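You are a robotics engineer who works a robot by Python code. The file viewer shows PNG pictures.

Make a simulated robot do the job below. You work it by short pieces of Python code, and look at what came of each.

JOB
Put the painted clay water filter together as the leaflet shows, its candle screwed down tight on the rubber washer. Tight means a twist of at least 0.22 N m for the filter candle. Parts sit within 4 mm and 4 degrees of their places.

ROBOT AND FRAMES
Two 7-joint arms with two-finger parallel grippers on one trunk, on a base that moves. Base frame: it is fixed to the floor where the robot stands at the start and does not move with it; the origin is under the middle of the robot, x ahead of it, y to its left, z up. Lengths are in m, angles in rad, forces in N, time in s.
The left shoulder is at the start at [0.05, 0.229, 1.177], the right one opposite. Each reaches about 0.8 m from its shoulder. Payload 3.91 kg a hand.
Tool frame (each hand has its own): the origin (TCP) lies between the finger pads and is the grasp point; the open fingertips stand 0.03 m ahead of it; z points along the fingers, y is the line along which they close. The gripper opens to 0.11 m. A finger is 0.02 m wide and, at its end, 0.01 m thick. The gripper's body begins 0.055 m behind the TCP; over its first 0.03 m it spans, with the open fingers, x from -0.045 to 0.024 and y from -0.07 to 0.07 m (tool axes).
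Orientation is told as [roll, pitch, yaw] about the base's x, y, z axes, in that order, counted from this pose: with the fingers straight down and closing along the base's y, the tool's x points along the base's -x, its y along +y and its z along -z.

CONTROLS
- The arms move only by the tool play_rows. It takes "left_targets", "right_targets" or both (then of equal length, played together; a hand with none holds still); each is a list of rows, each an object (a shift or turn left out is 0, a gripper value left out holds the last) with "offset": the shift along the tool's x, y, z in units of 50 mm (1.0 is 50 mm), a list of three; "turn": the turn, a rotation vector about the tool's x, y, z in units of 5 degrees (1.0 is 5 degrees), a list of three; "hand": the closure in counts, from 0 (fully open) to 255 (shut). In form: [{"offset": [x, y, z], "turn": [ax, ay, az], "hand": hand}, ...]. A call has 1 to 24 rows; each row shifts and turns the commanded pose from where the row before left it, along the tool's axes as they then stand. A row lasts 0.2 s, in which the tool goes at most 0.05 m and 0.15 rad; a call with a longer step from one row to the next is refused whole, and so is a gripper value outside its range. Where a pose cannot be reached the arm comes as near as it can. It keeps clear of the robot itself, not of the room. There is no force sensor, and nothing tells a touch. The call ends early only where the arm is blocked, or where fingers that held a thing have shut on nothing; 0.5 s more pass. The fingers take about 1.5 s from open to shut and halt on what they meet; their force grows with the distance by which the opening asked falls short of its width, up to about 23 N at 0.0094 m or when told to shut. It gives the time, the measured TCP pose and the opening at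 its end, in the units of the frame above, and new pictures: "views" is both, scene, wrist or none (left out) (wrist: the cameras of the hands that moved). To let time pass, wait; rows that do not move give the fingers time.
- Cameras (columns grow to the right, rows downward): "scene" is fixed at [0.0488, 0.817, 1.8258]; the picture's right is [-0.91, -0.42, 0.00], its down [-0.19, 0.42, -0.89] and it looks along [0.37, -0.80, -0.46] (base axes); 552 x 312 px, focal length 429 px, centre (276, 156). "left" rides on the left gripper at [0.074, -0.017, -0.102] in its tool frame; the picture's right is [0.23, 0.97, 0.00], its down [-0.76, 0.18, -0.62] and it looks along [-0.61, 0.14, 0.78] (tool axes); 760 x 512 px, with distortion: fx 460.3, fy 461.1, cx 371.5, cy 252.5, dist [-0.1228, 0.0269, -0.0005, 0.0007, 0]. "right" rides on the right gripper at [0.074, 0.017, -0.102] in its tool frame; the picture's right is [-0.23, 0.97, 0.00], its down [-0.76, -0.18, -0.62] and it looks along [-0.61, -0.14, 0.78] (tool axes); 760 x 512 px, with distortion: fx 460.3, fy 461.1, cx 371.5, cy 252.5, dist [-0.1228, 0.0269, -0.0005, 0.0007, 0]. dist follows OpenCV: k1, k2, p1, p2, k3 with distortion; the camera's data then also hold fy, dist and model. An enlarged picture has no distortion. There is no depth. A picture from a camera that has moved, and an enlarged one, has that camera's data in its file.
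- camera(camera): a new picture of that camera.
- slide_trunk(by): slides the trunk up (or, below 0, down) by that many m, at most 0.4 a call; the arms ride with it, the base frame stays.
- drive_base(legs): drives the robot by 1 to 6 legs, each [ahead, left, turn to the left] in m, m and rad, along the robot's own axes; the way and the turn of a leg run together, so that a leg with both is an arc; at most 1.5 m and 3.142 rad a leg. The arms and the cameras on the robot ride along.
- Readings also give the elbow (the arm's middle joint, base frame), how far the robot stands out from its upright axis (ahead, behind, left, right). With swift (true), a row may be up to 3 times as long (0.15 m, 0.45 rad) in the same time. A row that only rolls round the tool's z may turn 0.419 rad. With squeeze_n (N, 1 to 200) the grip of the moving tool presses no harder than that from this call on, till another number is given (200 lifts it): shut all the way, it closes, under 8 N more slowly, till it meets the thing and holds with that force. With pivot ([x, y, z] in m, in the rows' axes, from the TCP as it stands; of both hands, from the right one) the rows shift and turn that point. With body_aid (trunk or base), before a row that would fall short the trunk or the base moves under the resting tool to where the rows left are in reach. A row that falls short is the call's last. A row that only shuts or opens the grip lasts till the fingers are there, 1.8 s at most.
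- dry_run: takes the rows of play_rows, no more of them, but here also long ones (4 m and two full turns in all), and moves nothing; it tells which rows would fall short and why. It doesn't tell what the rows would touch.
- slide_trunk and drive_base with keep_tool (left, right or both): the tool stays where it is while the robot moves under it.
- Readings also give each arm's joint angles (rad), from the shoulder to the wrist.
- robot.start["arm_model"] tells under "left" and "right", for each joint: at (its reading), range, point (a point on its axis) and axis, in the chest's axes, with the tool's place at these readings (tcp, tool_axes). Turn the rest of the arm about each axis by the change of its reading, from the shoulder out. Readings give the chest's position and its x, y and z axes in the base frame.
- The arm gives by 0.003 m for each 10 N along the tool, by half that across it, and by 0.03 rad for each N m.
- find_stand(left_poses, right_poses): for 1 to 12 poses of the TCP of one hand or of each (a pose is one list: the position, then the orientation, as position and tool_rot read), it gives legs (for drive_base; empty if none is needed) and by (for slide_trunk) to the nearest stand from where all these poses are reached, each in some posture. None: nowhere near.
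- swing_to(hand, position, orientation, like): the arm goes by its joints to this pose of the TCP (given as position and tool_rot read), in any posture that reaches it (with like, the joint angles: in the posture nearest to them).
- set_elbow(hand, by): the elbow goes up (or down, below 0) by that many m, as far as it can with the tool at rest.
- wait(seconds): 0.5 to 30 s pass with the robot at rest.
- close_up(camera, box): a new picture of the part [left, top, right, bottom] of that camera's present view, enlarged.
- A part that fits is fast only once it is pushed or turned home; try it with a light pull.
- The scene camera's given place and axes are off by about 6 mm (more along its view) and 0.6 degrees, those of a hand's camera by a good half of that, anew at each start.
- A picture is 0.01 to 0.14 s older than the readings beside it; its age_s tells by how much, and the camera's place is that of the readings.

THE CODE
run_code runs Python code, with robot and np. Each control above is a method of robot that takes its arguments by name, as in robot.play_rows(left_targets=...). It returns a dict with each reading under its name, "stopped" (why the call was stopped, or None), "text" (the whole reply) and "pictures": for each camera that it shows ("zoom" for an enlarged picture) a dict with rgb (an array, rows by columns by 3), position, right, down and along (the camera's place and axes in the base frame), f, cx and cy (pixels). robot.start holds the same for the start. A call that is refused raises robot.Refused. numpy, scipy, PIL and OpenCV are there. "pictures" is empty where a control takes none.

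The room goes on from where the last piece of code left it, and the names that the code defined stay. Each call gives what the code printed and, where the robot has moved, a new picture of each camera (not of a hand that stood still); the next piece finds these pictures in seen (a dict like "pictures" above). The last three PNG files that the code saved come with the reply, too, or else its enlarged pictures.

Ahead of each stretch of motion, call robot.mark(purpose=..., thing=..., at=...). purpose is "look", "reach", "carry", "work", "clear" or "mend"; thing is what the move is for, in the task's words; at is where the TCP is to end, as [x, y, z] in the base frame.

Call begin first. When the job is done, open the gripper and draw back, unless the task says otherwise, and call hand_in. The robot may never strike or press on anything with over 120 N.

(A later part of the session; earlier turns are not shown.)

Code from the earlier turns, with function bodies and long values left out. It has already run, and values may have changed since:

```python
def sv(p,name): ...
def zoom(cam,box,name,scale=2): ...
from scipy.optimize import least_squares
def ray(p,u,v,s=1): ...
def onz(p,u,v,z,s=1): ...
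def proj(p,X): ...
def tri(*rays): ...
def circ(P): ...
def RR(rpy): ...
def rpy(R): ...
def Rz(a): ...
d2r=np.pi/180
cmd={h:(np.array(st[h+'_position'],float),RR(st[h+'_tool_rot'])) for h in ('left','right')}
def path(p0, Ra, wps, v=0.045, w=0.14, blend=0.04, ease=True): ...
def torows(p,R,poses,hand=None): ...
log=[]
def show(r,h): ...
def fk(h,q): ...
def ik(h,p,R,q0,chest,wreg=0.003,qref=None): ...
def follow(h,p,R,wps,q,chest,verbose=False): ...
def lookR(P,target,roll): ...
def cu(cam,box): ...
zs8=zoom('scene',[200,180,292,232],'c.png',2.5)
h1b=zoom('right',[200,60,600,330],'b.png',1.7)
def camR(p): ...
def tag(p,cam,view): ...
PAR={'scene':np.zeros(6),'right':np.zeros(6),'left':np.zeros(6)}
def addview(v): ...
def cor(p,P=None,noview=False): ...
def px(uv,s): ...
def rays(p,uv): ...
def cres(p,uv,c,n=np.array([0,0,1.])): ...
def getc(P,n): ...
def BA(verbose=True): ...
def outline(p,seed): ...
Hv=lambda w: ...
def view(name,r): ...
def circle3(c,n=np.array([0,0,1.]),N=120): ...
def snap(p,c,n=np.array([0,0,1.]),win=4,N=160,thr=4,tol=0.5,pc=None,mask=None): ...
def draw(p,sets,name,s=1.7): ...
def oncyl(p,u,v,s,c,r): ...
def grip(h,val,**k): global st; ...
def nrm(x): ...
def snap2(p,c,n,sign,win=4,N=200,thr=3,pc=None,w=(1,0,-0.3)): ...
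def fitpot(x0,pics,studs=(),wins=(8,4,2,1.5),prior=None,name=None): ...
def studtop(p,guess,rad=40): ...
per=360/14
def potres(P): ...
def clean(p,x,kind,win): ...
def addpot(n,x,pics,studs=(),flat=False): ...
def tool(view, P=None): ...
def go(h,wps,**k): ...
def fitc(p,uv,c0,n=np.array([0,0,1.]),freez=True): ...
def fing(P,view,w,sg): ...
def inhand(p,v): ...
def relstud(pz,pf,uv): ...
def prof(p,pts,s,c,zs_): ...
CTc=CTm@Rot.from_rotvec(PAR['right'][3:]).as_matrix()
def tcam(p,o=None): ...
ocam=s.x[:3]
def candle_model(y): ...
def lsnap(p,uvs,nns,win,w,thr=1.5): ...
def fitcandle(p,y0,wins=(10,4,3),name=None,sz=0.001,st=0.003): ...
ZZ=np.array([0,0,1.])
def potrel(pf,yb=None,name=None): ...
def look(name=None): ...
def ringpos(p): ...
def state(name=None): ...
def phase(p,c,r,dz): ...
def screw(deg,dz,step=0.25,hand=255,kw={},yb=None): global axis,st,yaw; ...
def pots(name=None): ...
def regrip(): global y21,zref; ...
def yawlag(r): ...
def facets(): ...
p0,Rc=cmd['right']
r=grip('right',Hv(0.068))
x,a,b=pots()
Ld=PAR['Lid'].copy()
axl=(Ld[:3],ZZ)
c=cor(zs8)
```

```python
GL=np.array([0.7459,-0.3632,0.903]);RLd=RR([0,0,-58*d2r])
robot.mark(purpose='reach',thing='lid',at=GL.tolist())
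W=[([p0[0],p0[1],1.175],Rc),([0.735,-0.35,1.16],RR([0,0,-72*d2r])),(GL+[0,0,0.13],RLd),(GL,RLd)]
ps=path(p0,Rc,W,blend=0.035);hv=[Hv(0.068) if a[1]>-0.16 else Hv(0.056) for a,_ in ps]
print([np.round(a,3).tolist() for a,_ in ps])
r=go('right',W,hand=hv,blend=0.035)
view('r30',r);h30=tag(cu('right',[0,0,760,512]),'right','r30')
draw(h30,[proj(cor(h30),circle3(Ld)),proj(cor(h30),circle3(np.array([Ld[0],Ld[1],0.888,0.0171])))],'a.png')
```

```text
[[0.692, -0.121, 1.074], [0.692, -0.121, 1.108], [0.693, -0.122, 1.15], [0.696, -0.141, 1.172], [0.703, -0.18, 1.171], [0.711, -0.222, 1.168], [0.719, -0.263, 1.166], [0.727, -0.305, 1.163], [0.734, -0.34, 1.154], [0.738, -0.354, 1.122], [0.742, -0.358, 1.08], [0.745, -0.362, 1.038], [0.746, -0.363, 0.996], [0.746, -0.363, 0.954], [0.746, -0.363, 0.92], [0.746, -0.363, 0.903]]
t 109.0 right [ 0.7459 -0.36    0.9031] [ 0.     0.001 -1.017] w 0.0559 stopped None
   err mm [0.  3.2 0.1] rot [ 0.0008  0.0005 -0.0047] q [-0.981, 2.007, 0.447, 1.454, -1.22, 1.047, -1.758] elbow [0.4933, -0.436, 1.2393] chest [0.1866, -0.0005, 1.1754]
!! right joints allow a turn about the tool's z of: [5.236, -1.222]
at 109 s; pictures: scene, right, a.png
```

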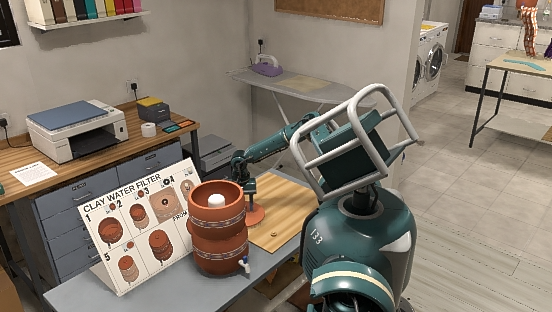

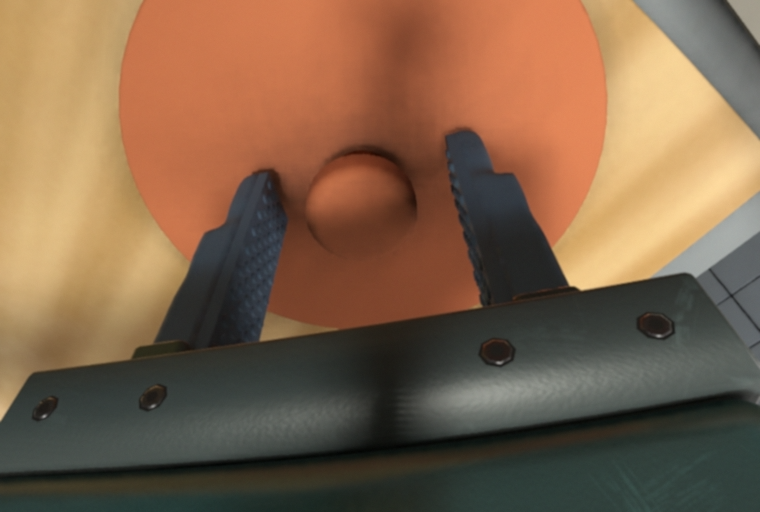

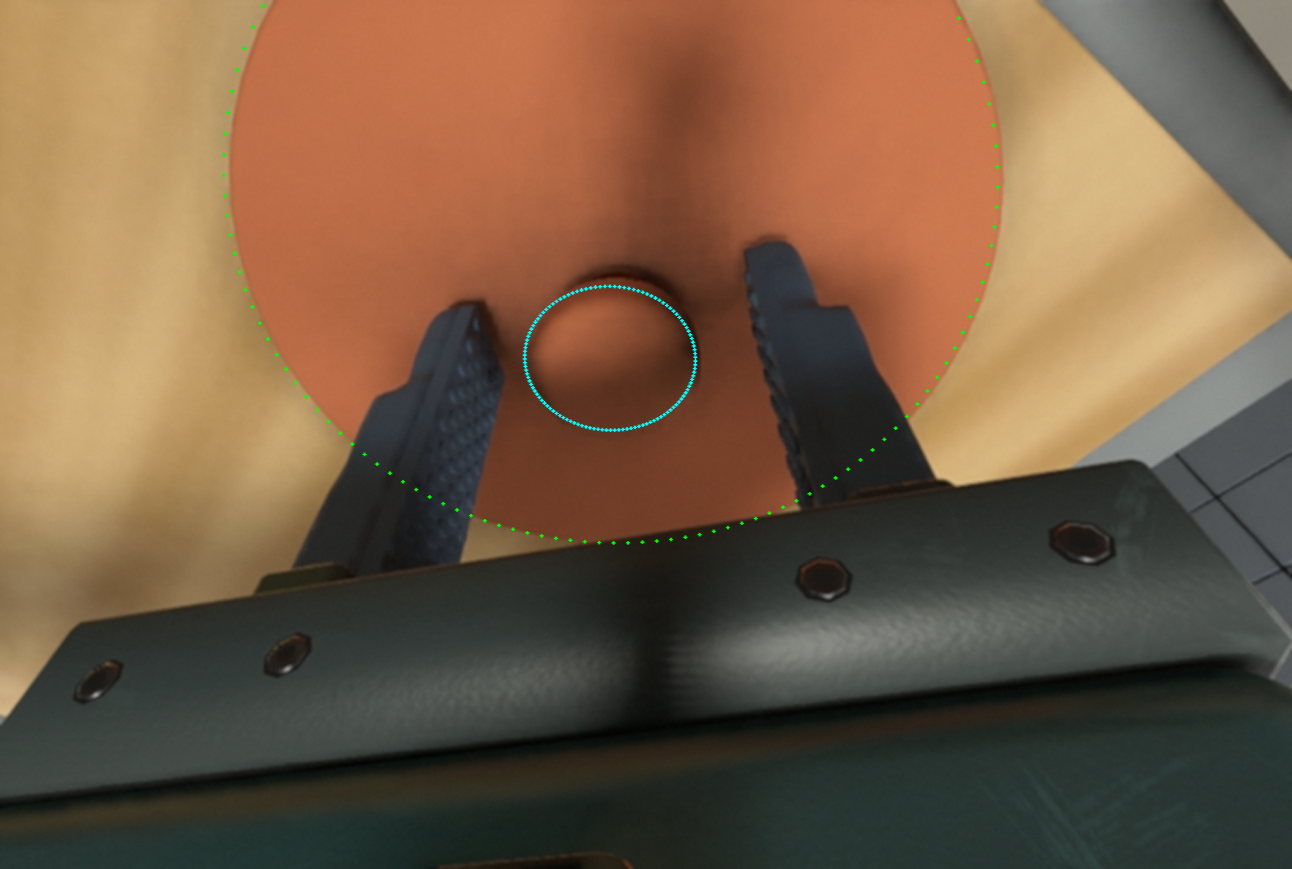

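```python
r=robot.play_rows(right_targets=[{'hand':255}]*3);show(r,'right');log.append(r)
def lidfit(y0=None,name=None,st_=0.02):
    p=tag(cu('right',[0,0,760,512]),'right',None);c=tcam(p);y0=np.array([0,0,0.0444,0,0.]) if y0 is None else y0;y=y0.copy()
    for win in (10,4,2):
        e=snap2(p,np.r_[y[:3],Ld[3]],nrm(y),-1,win=win,N=300,thr=3,pc=c,w=(0.6,-1,0));e=e[(e[:,1]<235)]
        s=least_squares(lambda y:np.r_[cres(c,e,np.r_[y[:3],Ld[3]],nrm(y))/0.5,(y[3:]-y0[3:])/st_],y,x_scale=0.001,loss='soft_l1');y=s.x
    print('lid in tool',y[:3]*1000,y[3:]/d2r,len(e),np.median(abs(s.fun)))
    if name:draw(p,[e],name)
    return y
yl=lidfit(name='a.png',st_=0.002)
s30=tag(zoom('scene',[170,165,280,235],'b.png',2.5),'scene',None)
x30=fitpot(PAR['x10'],[s30],prior=np.array([.002,.002,.0001,.2,.2]),wins=(5,2,1.5));P2=x30[:3].copy()
T=np.array([P2[0],P2[1]-0.001,1.168])-RLd@np.r_[yl[:2],0]
W=[([GL[0]-0.005,GL[1],1.19],RLd),([T[0],T[1],1.19],RLd),(T,RLd)]
go('right',W,dry=True,blend=0.04,v=0.04);print([np.round(a,3).tolist() for a,_ in path(GL,RLd,W,v=0.04)])
```

```text
t 110.1 right [ 0.7457 -0.3601  0.9031] [ 0.     0.001 -1.017] w 0.0329 stopped None
   err mm [-0.2  3.1  0.1] rot [ 0.0008  0.0005 -0.0047] q [-0.981, 2.005, 0.447, 1.456, -1.222, 1.047, -1.758] elbow [0.4933, -0.436, 1.2393] chest [0.1866, -0.0005, 1.1754]
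lid in tool [-2.3656 -0.0498 44.2363] [-0.0199 -0.1303] 107 0.19820742955956105
pot [ 0.6931 -0.1193  1.1043] tilt deg [0.0427 0.0017] sd [0.0966 0.135  0.1015 0.4796 0.4279] med 0.24320107176189756 [189, 200] stud res []
16 rows every row is in reach
[[0.746, -0.363, 0.919], [0.745, -0.363, 0.95], [0.744, -0.363, 0.988], [0.744, -0.363, 1.027], [0.743, -0.363, 1.066], [0.742, -0.363, 1.105], [0.742, -0.363, 1.144], [0.74, -0.357, 1.176], [0.735, -0.332, 1.19], [0.727, -0.295, 1.19], [0.72, -0.257, 1.19], [0.712, -0.218, 1.19], [0.704, -0.18, 1.19], [0.697, -0.142, 1.19], [0.692, -0.119, 1.183], [0.692, -0.118, 1.168]]
at 110 s; pictures: scene, right, a.png, b.png
```

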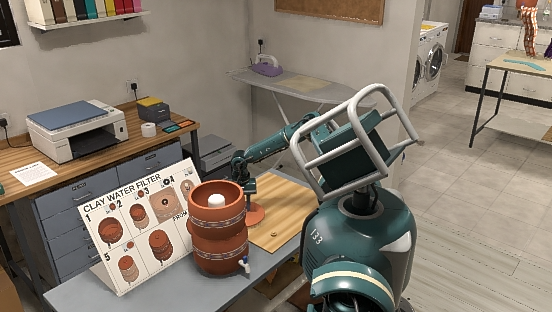

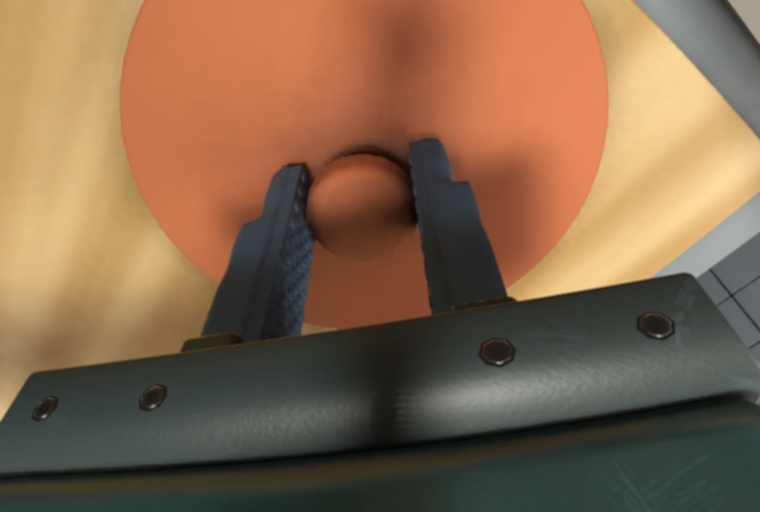

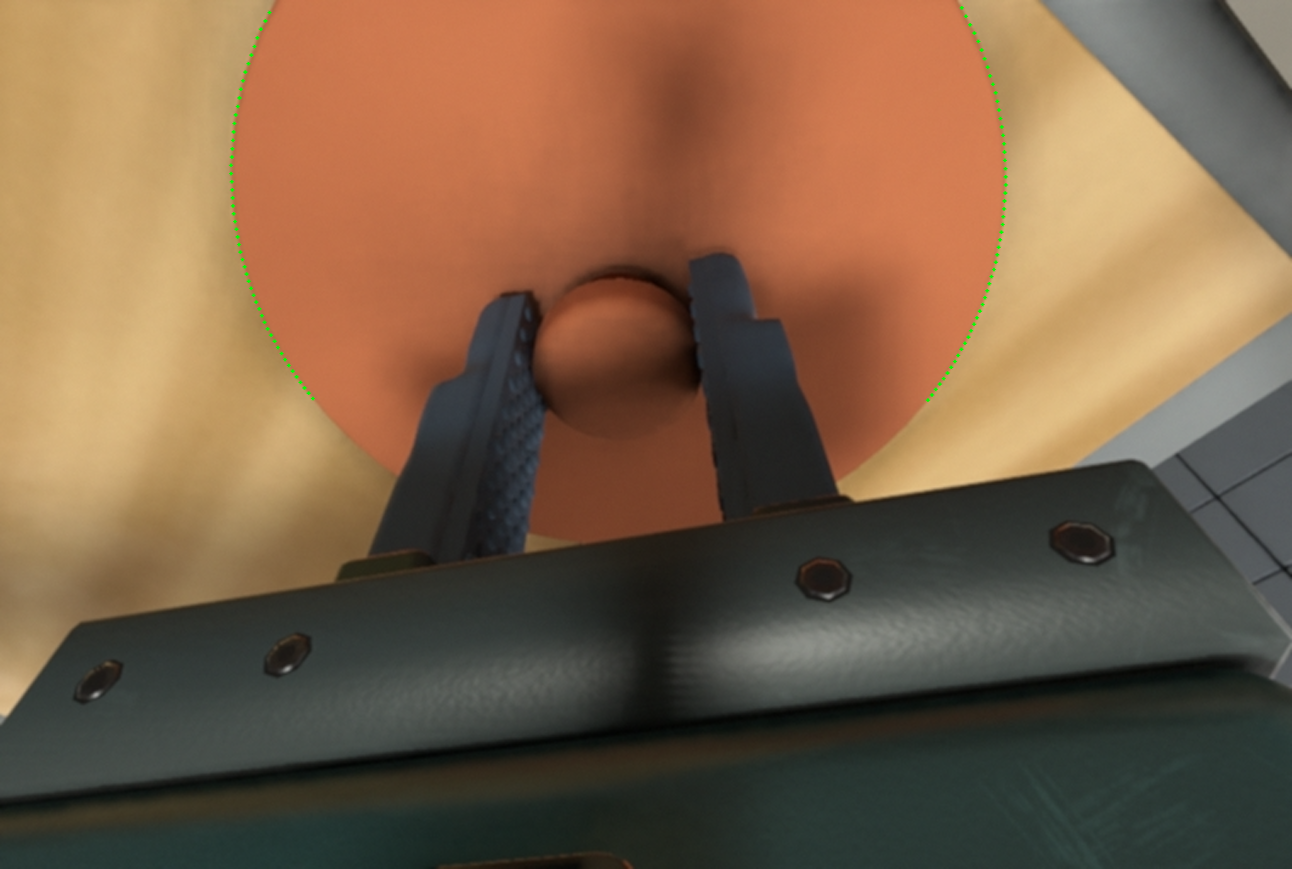

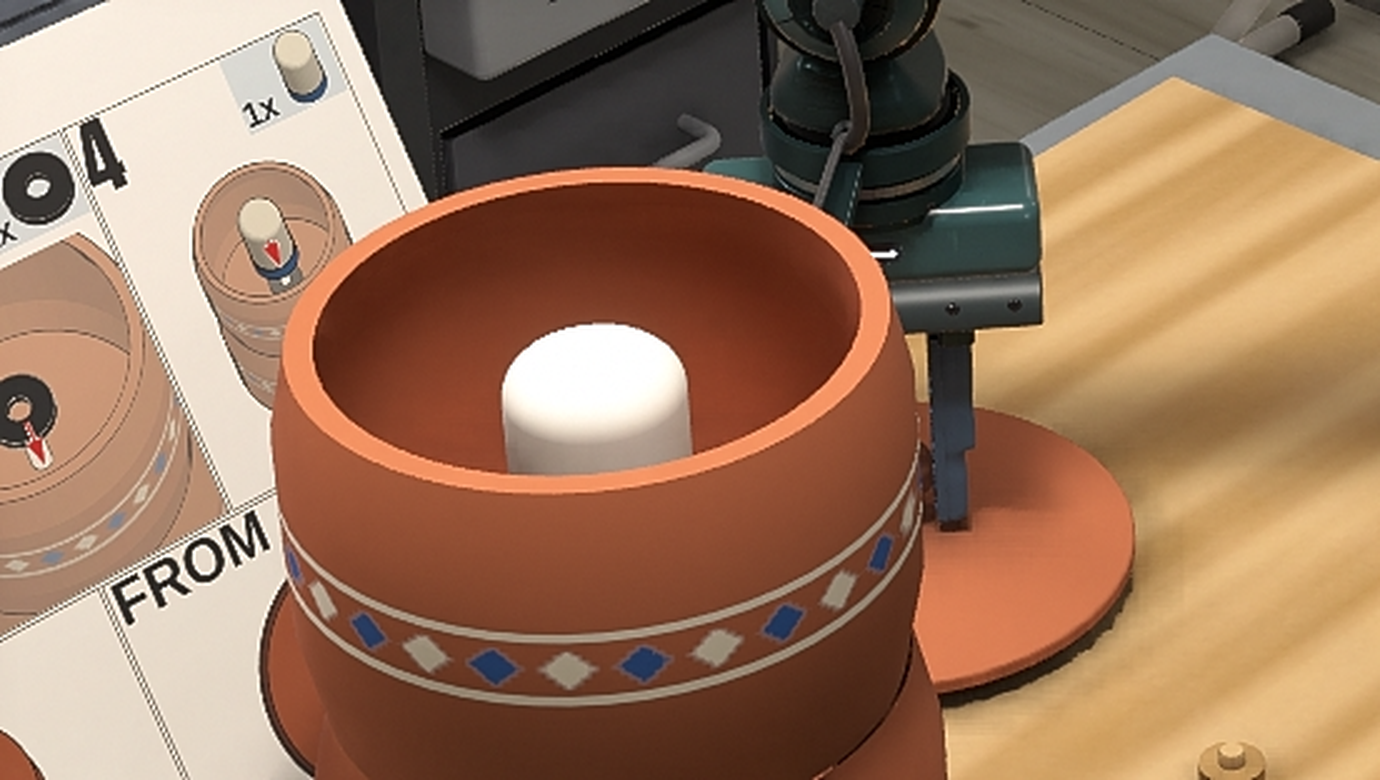

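```python
robot.mark(purpose='carry',thing='lid',at=[T[0],T[1],1.152])
r=go('right',[(GL+[-0.0005,0,0.03],RLd)],hand=255,v=0.02)
y2=lidfit(yl,name='a.png')
if np.linalg.norm(y2[:3]-yl[:3])<0.0012:
    r=go('right',W,hand=255,v=0.04)
    h31=tag(cu('right',[0,0,760,512]),'right',None)
    draw(h31,[proj(tcam(h31),circle3(np.r_[yl[:3],Ld[3]],nrm(yl)))],'a.png')
    cf=cor(h31);Rt=camR(cf)@CTc.T;lw=cf['position']-Rt@ocam+Rt@yl[:3];print('lid by hand',lw,(lw-P2)*1000)
    s31=tag(cu('scene',[170,158,270,222]),'scene',None);draw(s31,[proj(cor(s31),circle3(np.r_[lw,Ld[3]]))],'b.png',2.5)
```

```text
t 111.2 right [ 0.7464 -0.3605  0.934 ] [ 0.     0.003 -1.018] w 0.0329 stopped None
   err mm [1.  2.7 1. ] rot [ 0.0025  0.0016 -0.0057] q [-0.876, 1.984, 0.431, 1.48, -1.232, 1.127, -1.752] elbow [0.4835, -0.4419, 1.2432] chest [0.187, -0.0007, 1.1753]
!! right joints allow a turn about the tool's z of: [5.236, -1.222]
lid in tool [-2.2373 -0.0132 44.2869] [-0.2867 -0.1893] 107 0.19706329220066662
t 114.5 right [ 0.6931 -0.1152  1.169 ] [ 0.     0.003 -1.018] w 0.0329 stopped None
   err mm [1.221  3.1025 1.    ] rot [ 0.0025  0.0016 -0.0057] q [-0.646, 2.421, 0.846, 1.642, -0.927, 1.522, -1.19] elbow [0.5013, -0.3497, 1.3639] chest [0.1871, -0.0008, 1.1756]
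!! right joints allow a turn about the tool's z of: [4.189, -1.92]
lid by hand [ 0.6928 -0.1201  1.1248] [-0.2927 -0.7874 20.5413]
at 114 s; pictures: scene, right, a.png, b.png
```

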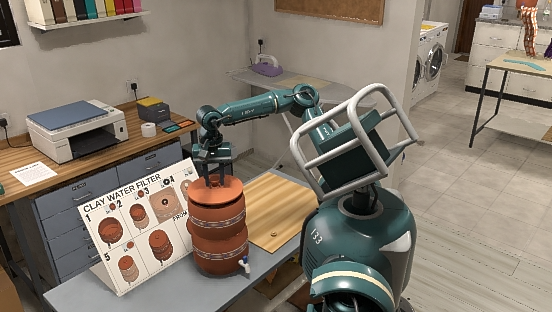

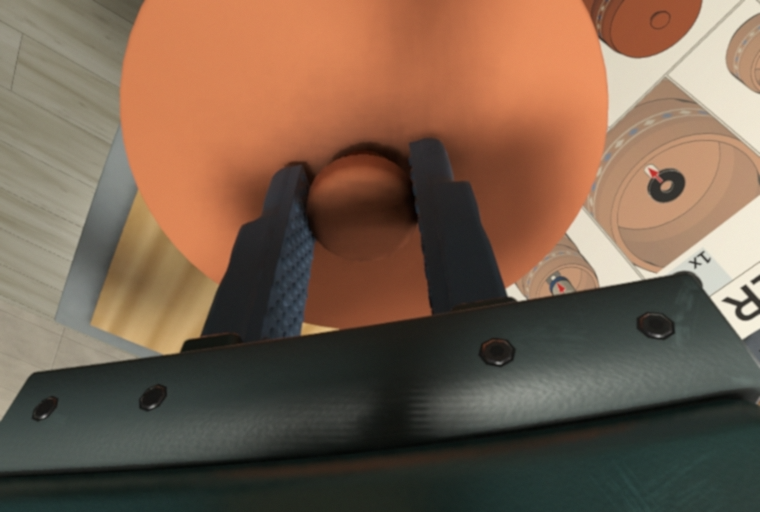

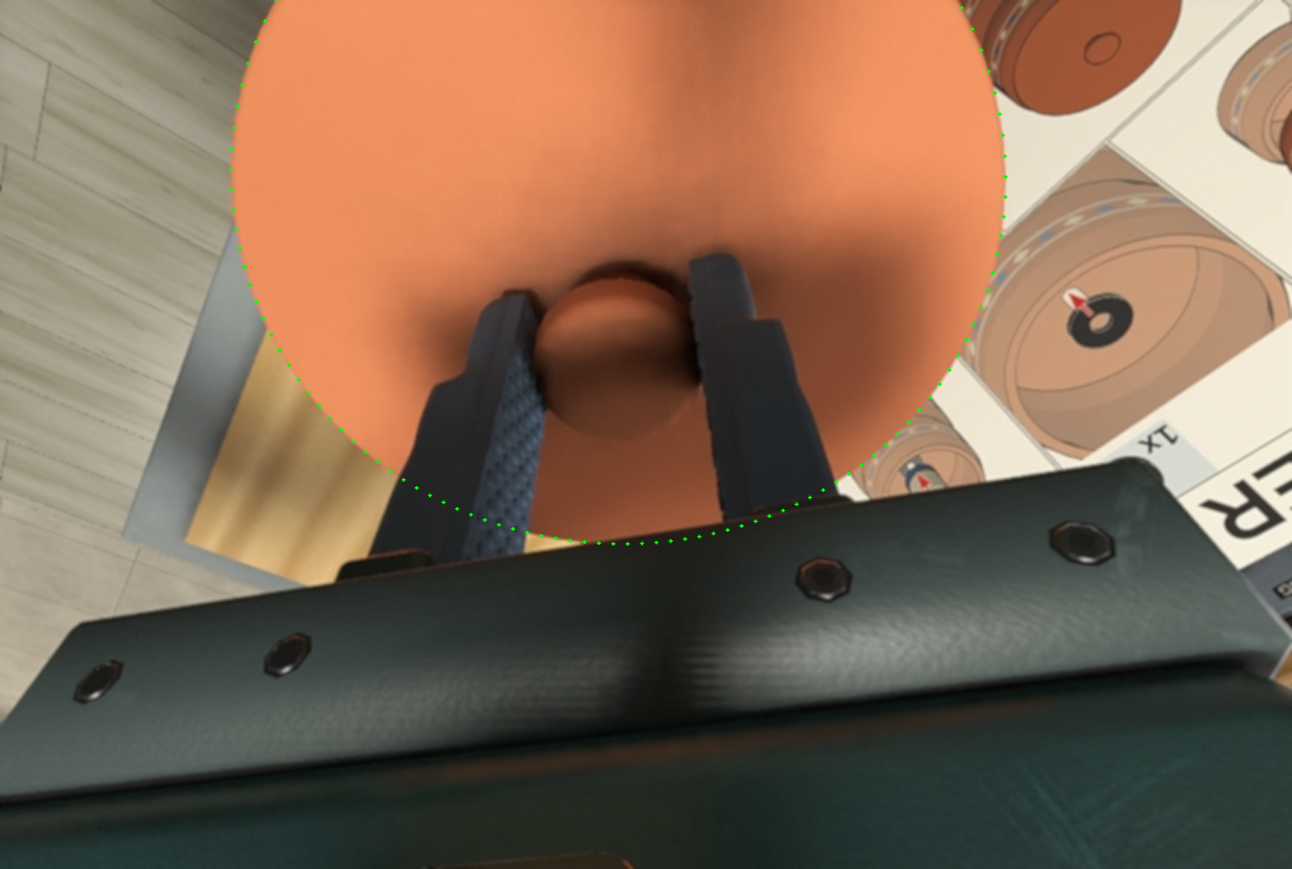

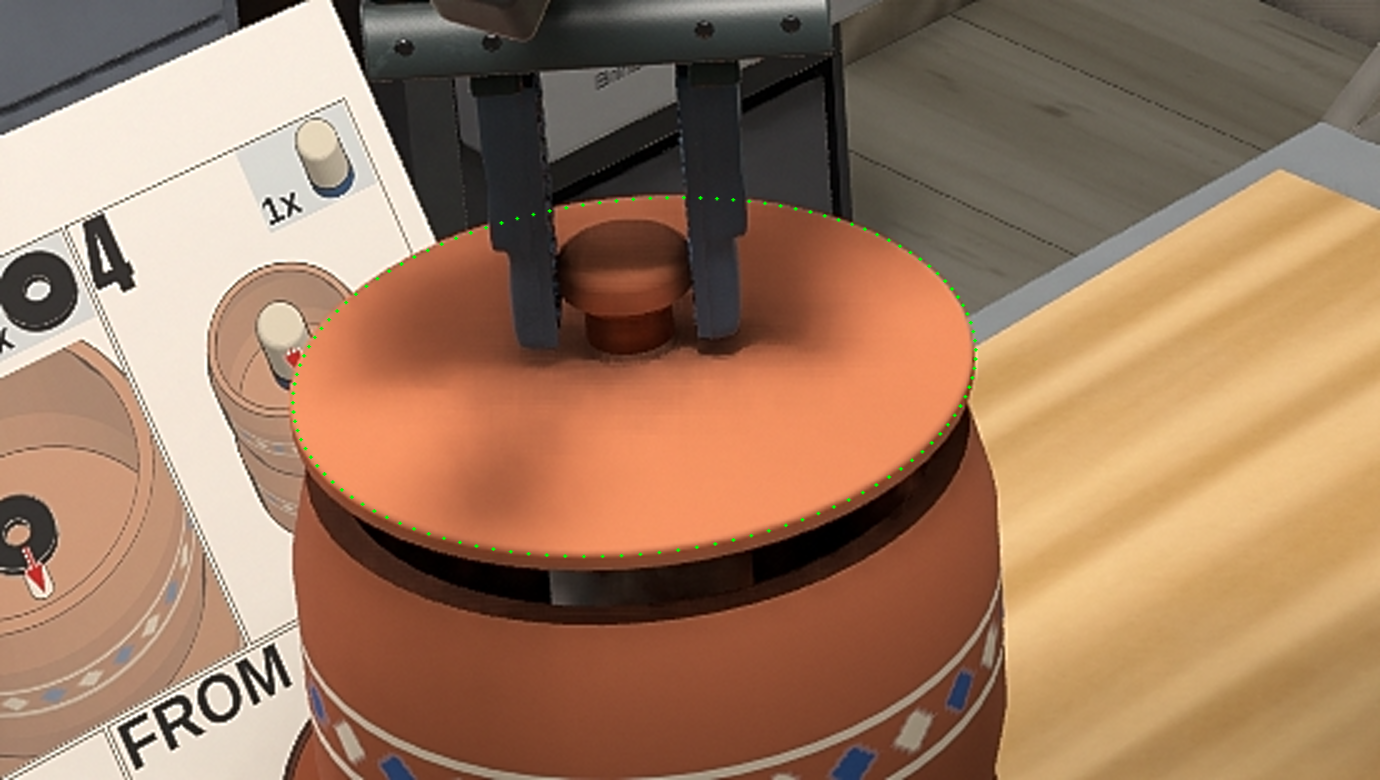

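```python
p0=cmd['right'][0]
r=go('right',[(p0+[0.0002,0.0005,-0.0172],RLd)],hand=255,v=0.005)
h32=tag(cu('right',[0,0,760,512]),'right',None)
draw(h32,[proj(tcam(h32),circle3(np.r_[yl[:3],Ld[3]],nrm(yl)))],'a.png')
cf=cor(h32);Rt=camR(cf)@CTc.T;lw=cf['position']-Rt@ocam+Rt@yl[:3];print('lid by hand',lw,(lw-P2)*1000)
s32=tag(cu('scene',[170,158,270,222]),'scene',None);draw(s32,[proj(cor(s32),circle3(np.r_[P2+[0,0,0.004],Ld[3]]))],'b.png',2.5)
```

```text
t 115.9 right [ 0.6924 -0.1142  1.1517] [ 0.     0.003 -1.018] w 0.0329 stopped None
   err mm [0.321  3.6025 0.9   ] rot [ 0.0025  0.0016 -0.0057] q [-0.665, 2.414, 0.831, 1.672, -0.944, 1.48, -1.178] elbow [0.5013, -0.3503, 1.3566] chest [0.1868, -0.0006, 1.1756]
!! right joints allow a turn about the tool's z of: [4.189, -1.92]
lid by hand [ 0.6933 -0.118   1.1087] [0.1635 1.3046 4.47  ]
at 116 s; pictures: scene, right, a.png, b.png
```

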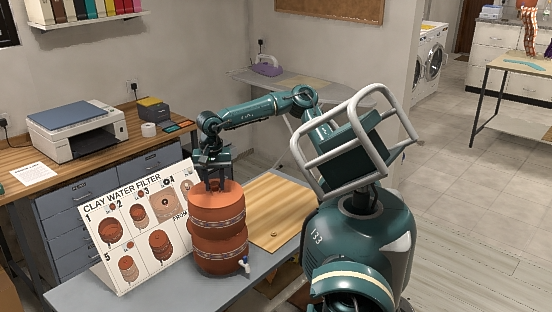

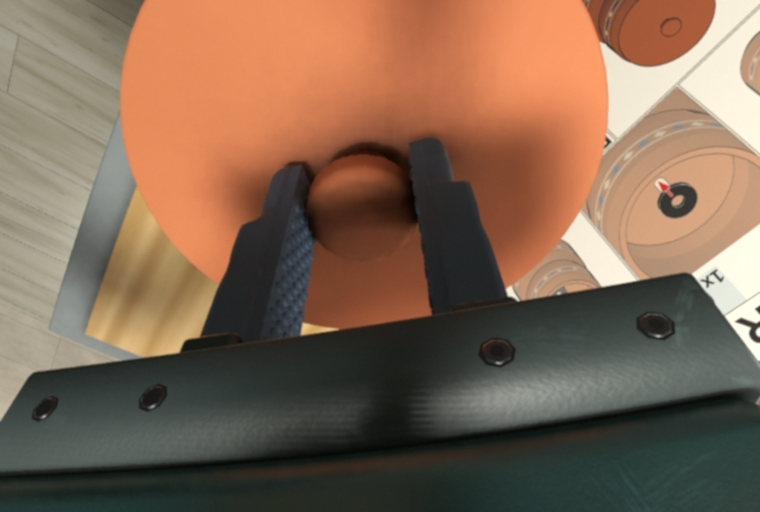

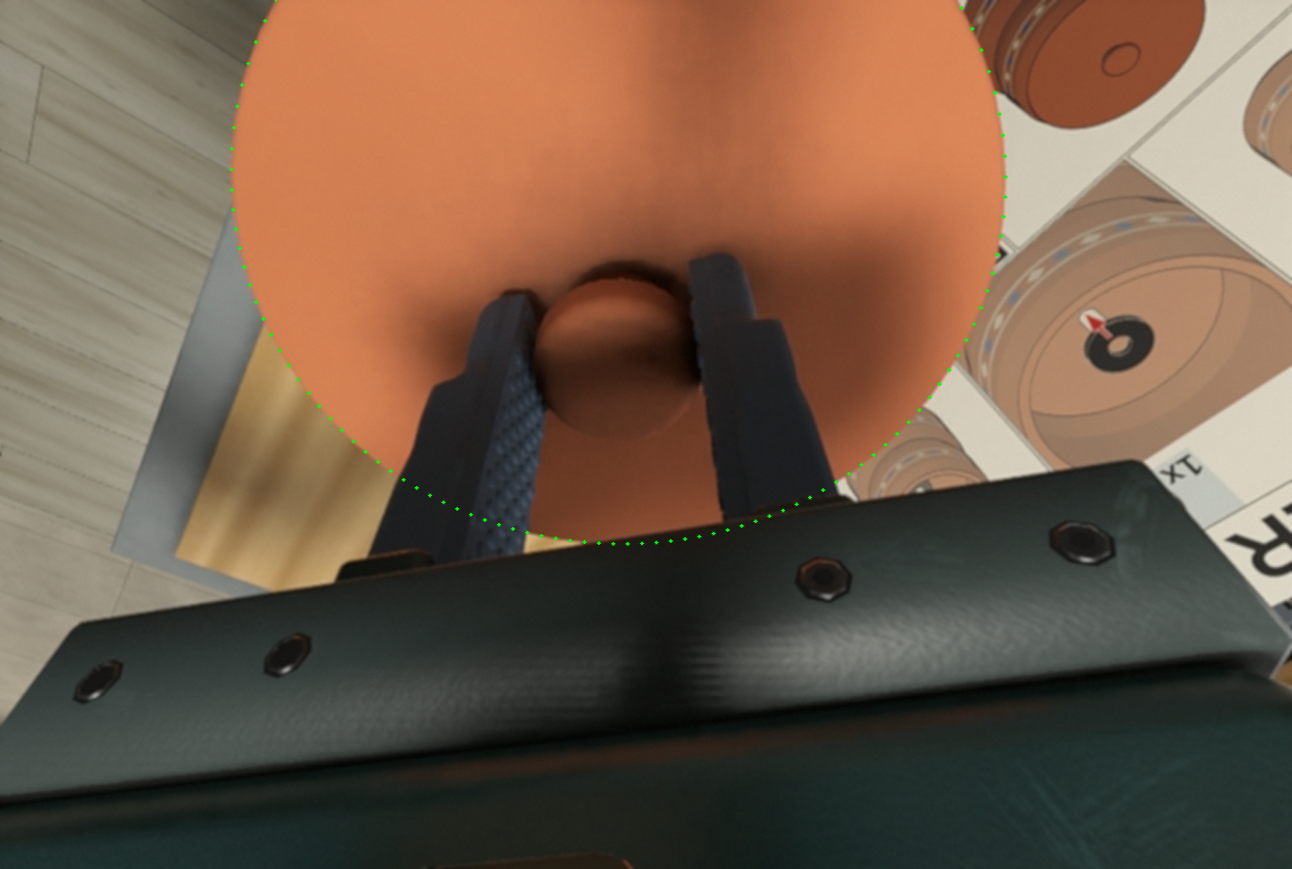

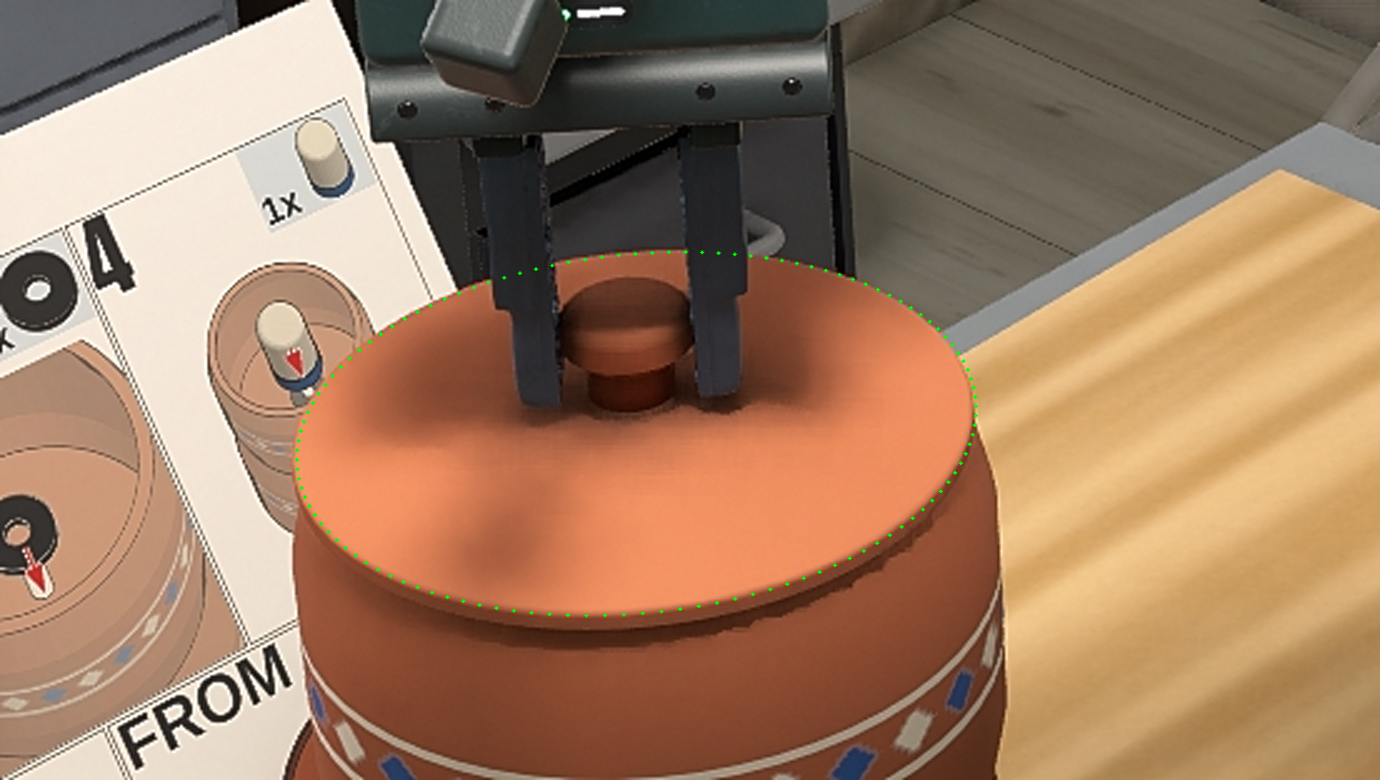

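```python
p0=cmd['right'][0];E=[0.58,-0.30,1.21]
robot.mark(purpose='clear',thing='lid',at=E)
r=grip('right',Hv(0.06));h33=tag(cu('right',[0,0,760,512]),'right',None)
draw(h33,[proj(tcam(h33),circle3(np.r_[yl[:3],Ld[3]],nrm(yl)))],'a.png')
r=go('right',[(p0+[0,0,0.065],RLd),(E,RLd)],hand=0,blend=0.03)
s33=tag(cu('scene',[170,165,270,229]),'scene',None);draw(s33,[proj(cor(s33),circle3(np.r_[P2+[0,0,0.004],Ld[3]]))],'b.png',2.5)
s34=tag(cu('scene',[130,165,310,285]),'scene',None);L=PAR['L']
draw(s34,[proj(cor(s34),circle3(L[:4])[15:70]),proj(cor(s34),[PAR['tap'],PAR['c2'],PAR['peg']])],'c.png',2.5)
print('upper vs lower mm',(P2-L[:3])*1000,'phases',phase(s34,P2,0.0893,-0.0525),phase(s34,L,0.0925,-0.056))
```

```text
t 116.6 right [ 0.6904 -0.1156  1.1525] [ 0.001  0.002 -1.008] w 0.0602 stopped None
   err mm [-1.679   2.2025  1.7   ] rot [0.0022 0.0002 0.0043] q [-0.663, 2.412, 0.831, 1.676, -0.946, 1.482, -1.185] elbow [0.5071, -0.3489, 1.3566] chest [0.1866, -0.0005, 1.1756]
t 118.7 right [ 0.5802 -0.2967  1.2094] [ 0.002  0.    -1.011] w 0.1101 stopped None
   err mm [ 0.2  3.3 -0.6] rot [ 0.0011 -0.0017  0.0013] q [0.094, 1.836, 0.51, 1.965, -1.052, 1.988, -1.285] elbow [0.3898, -0.489, 1.2645] chest [0.1861, 0.0002, 1.1762]
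!! right joints allow a turn about the tool's z of: [4.712, -1.745]
upper vs lower mm [  1.4183   0.6717 115.0555] phases 0.5404398807249543 2.516813816141305
at 119 s; pictures: scene, right, a.png, b.png, c.png
```

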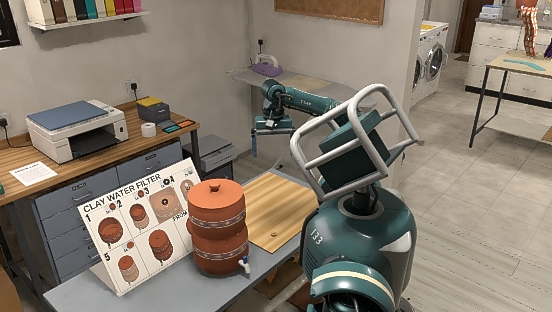

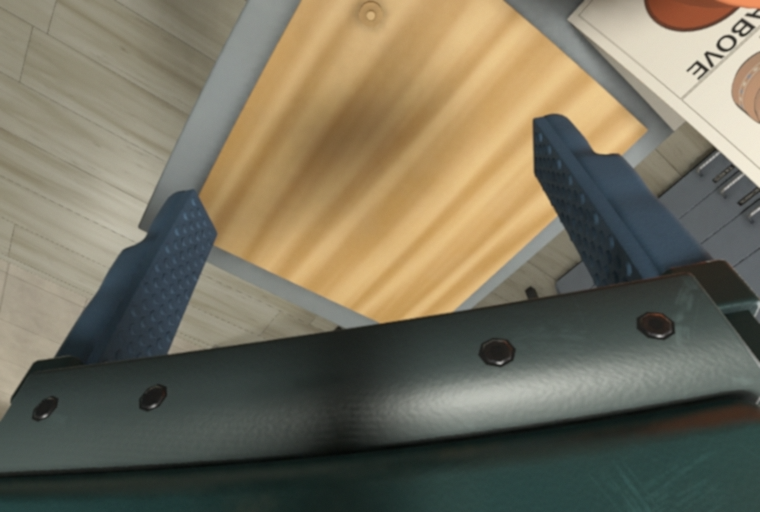

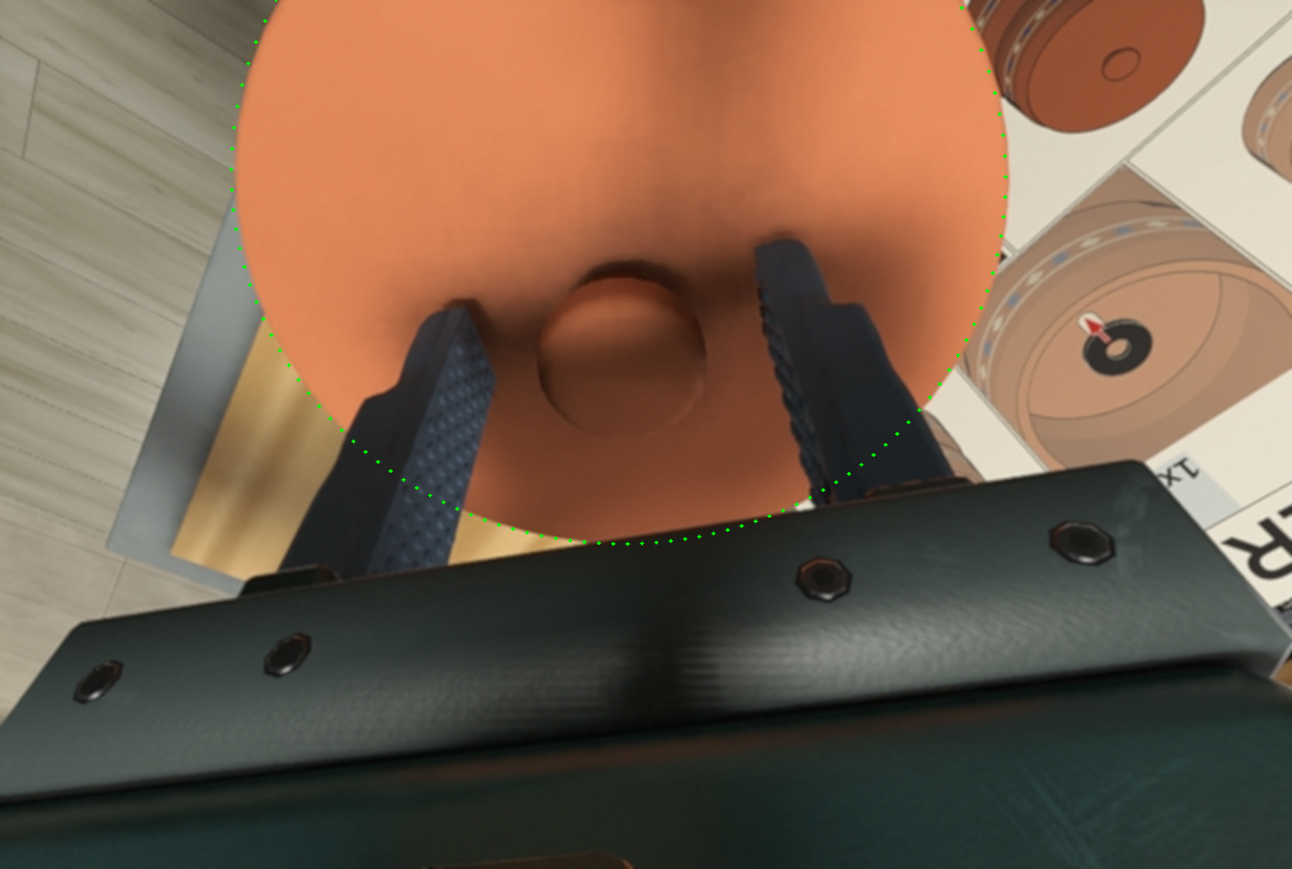

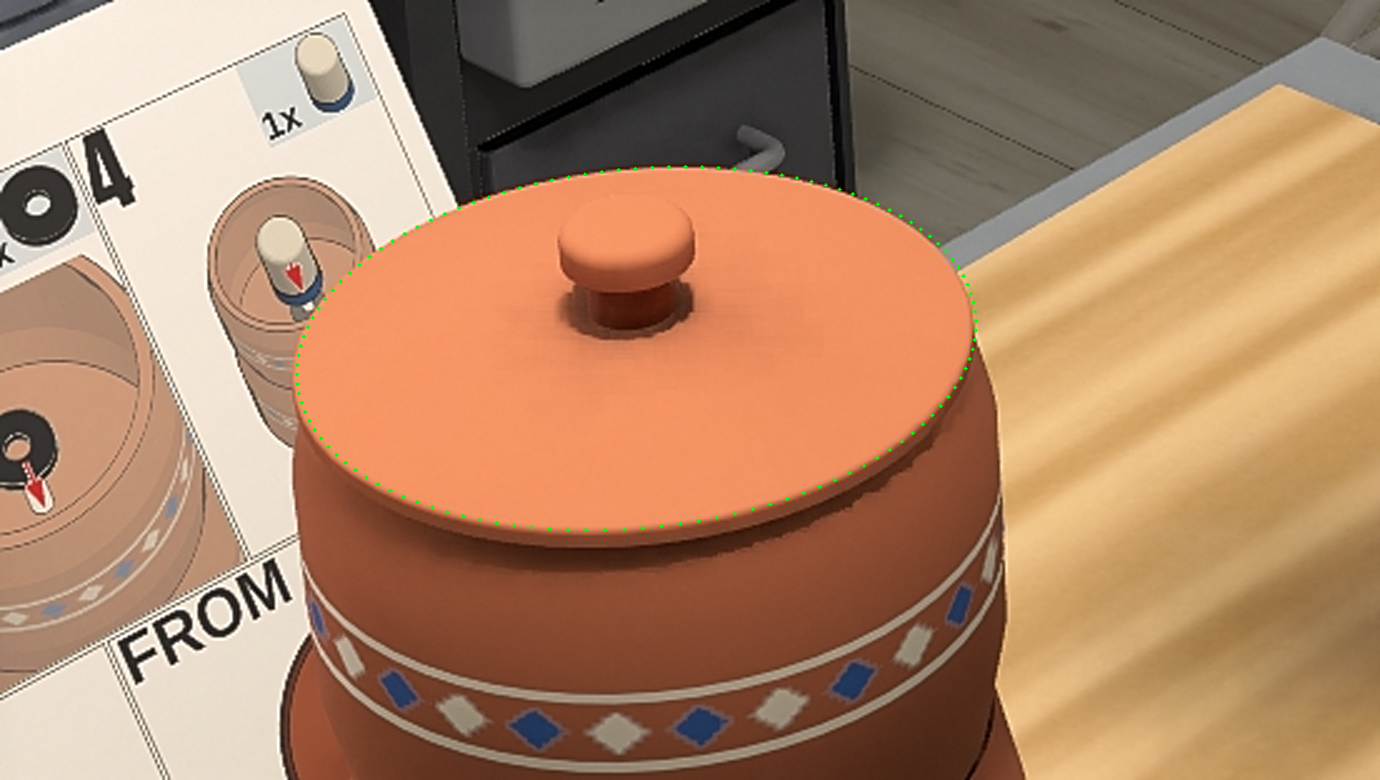

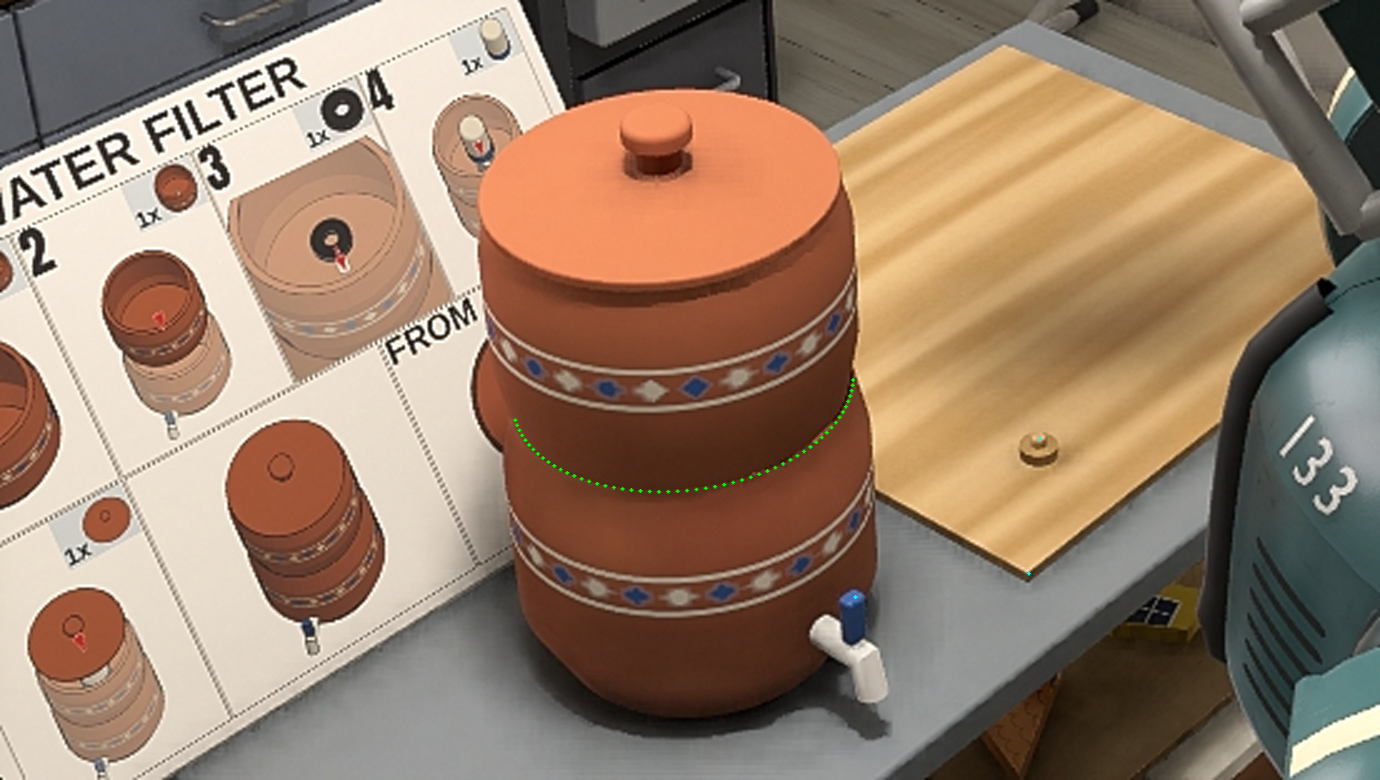

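Request:
hand_in()

```text
Handed in.
```

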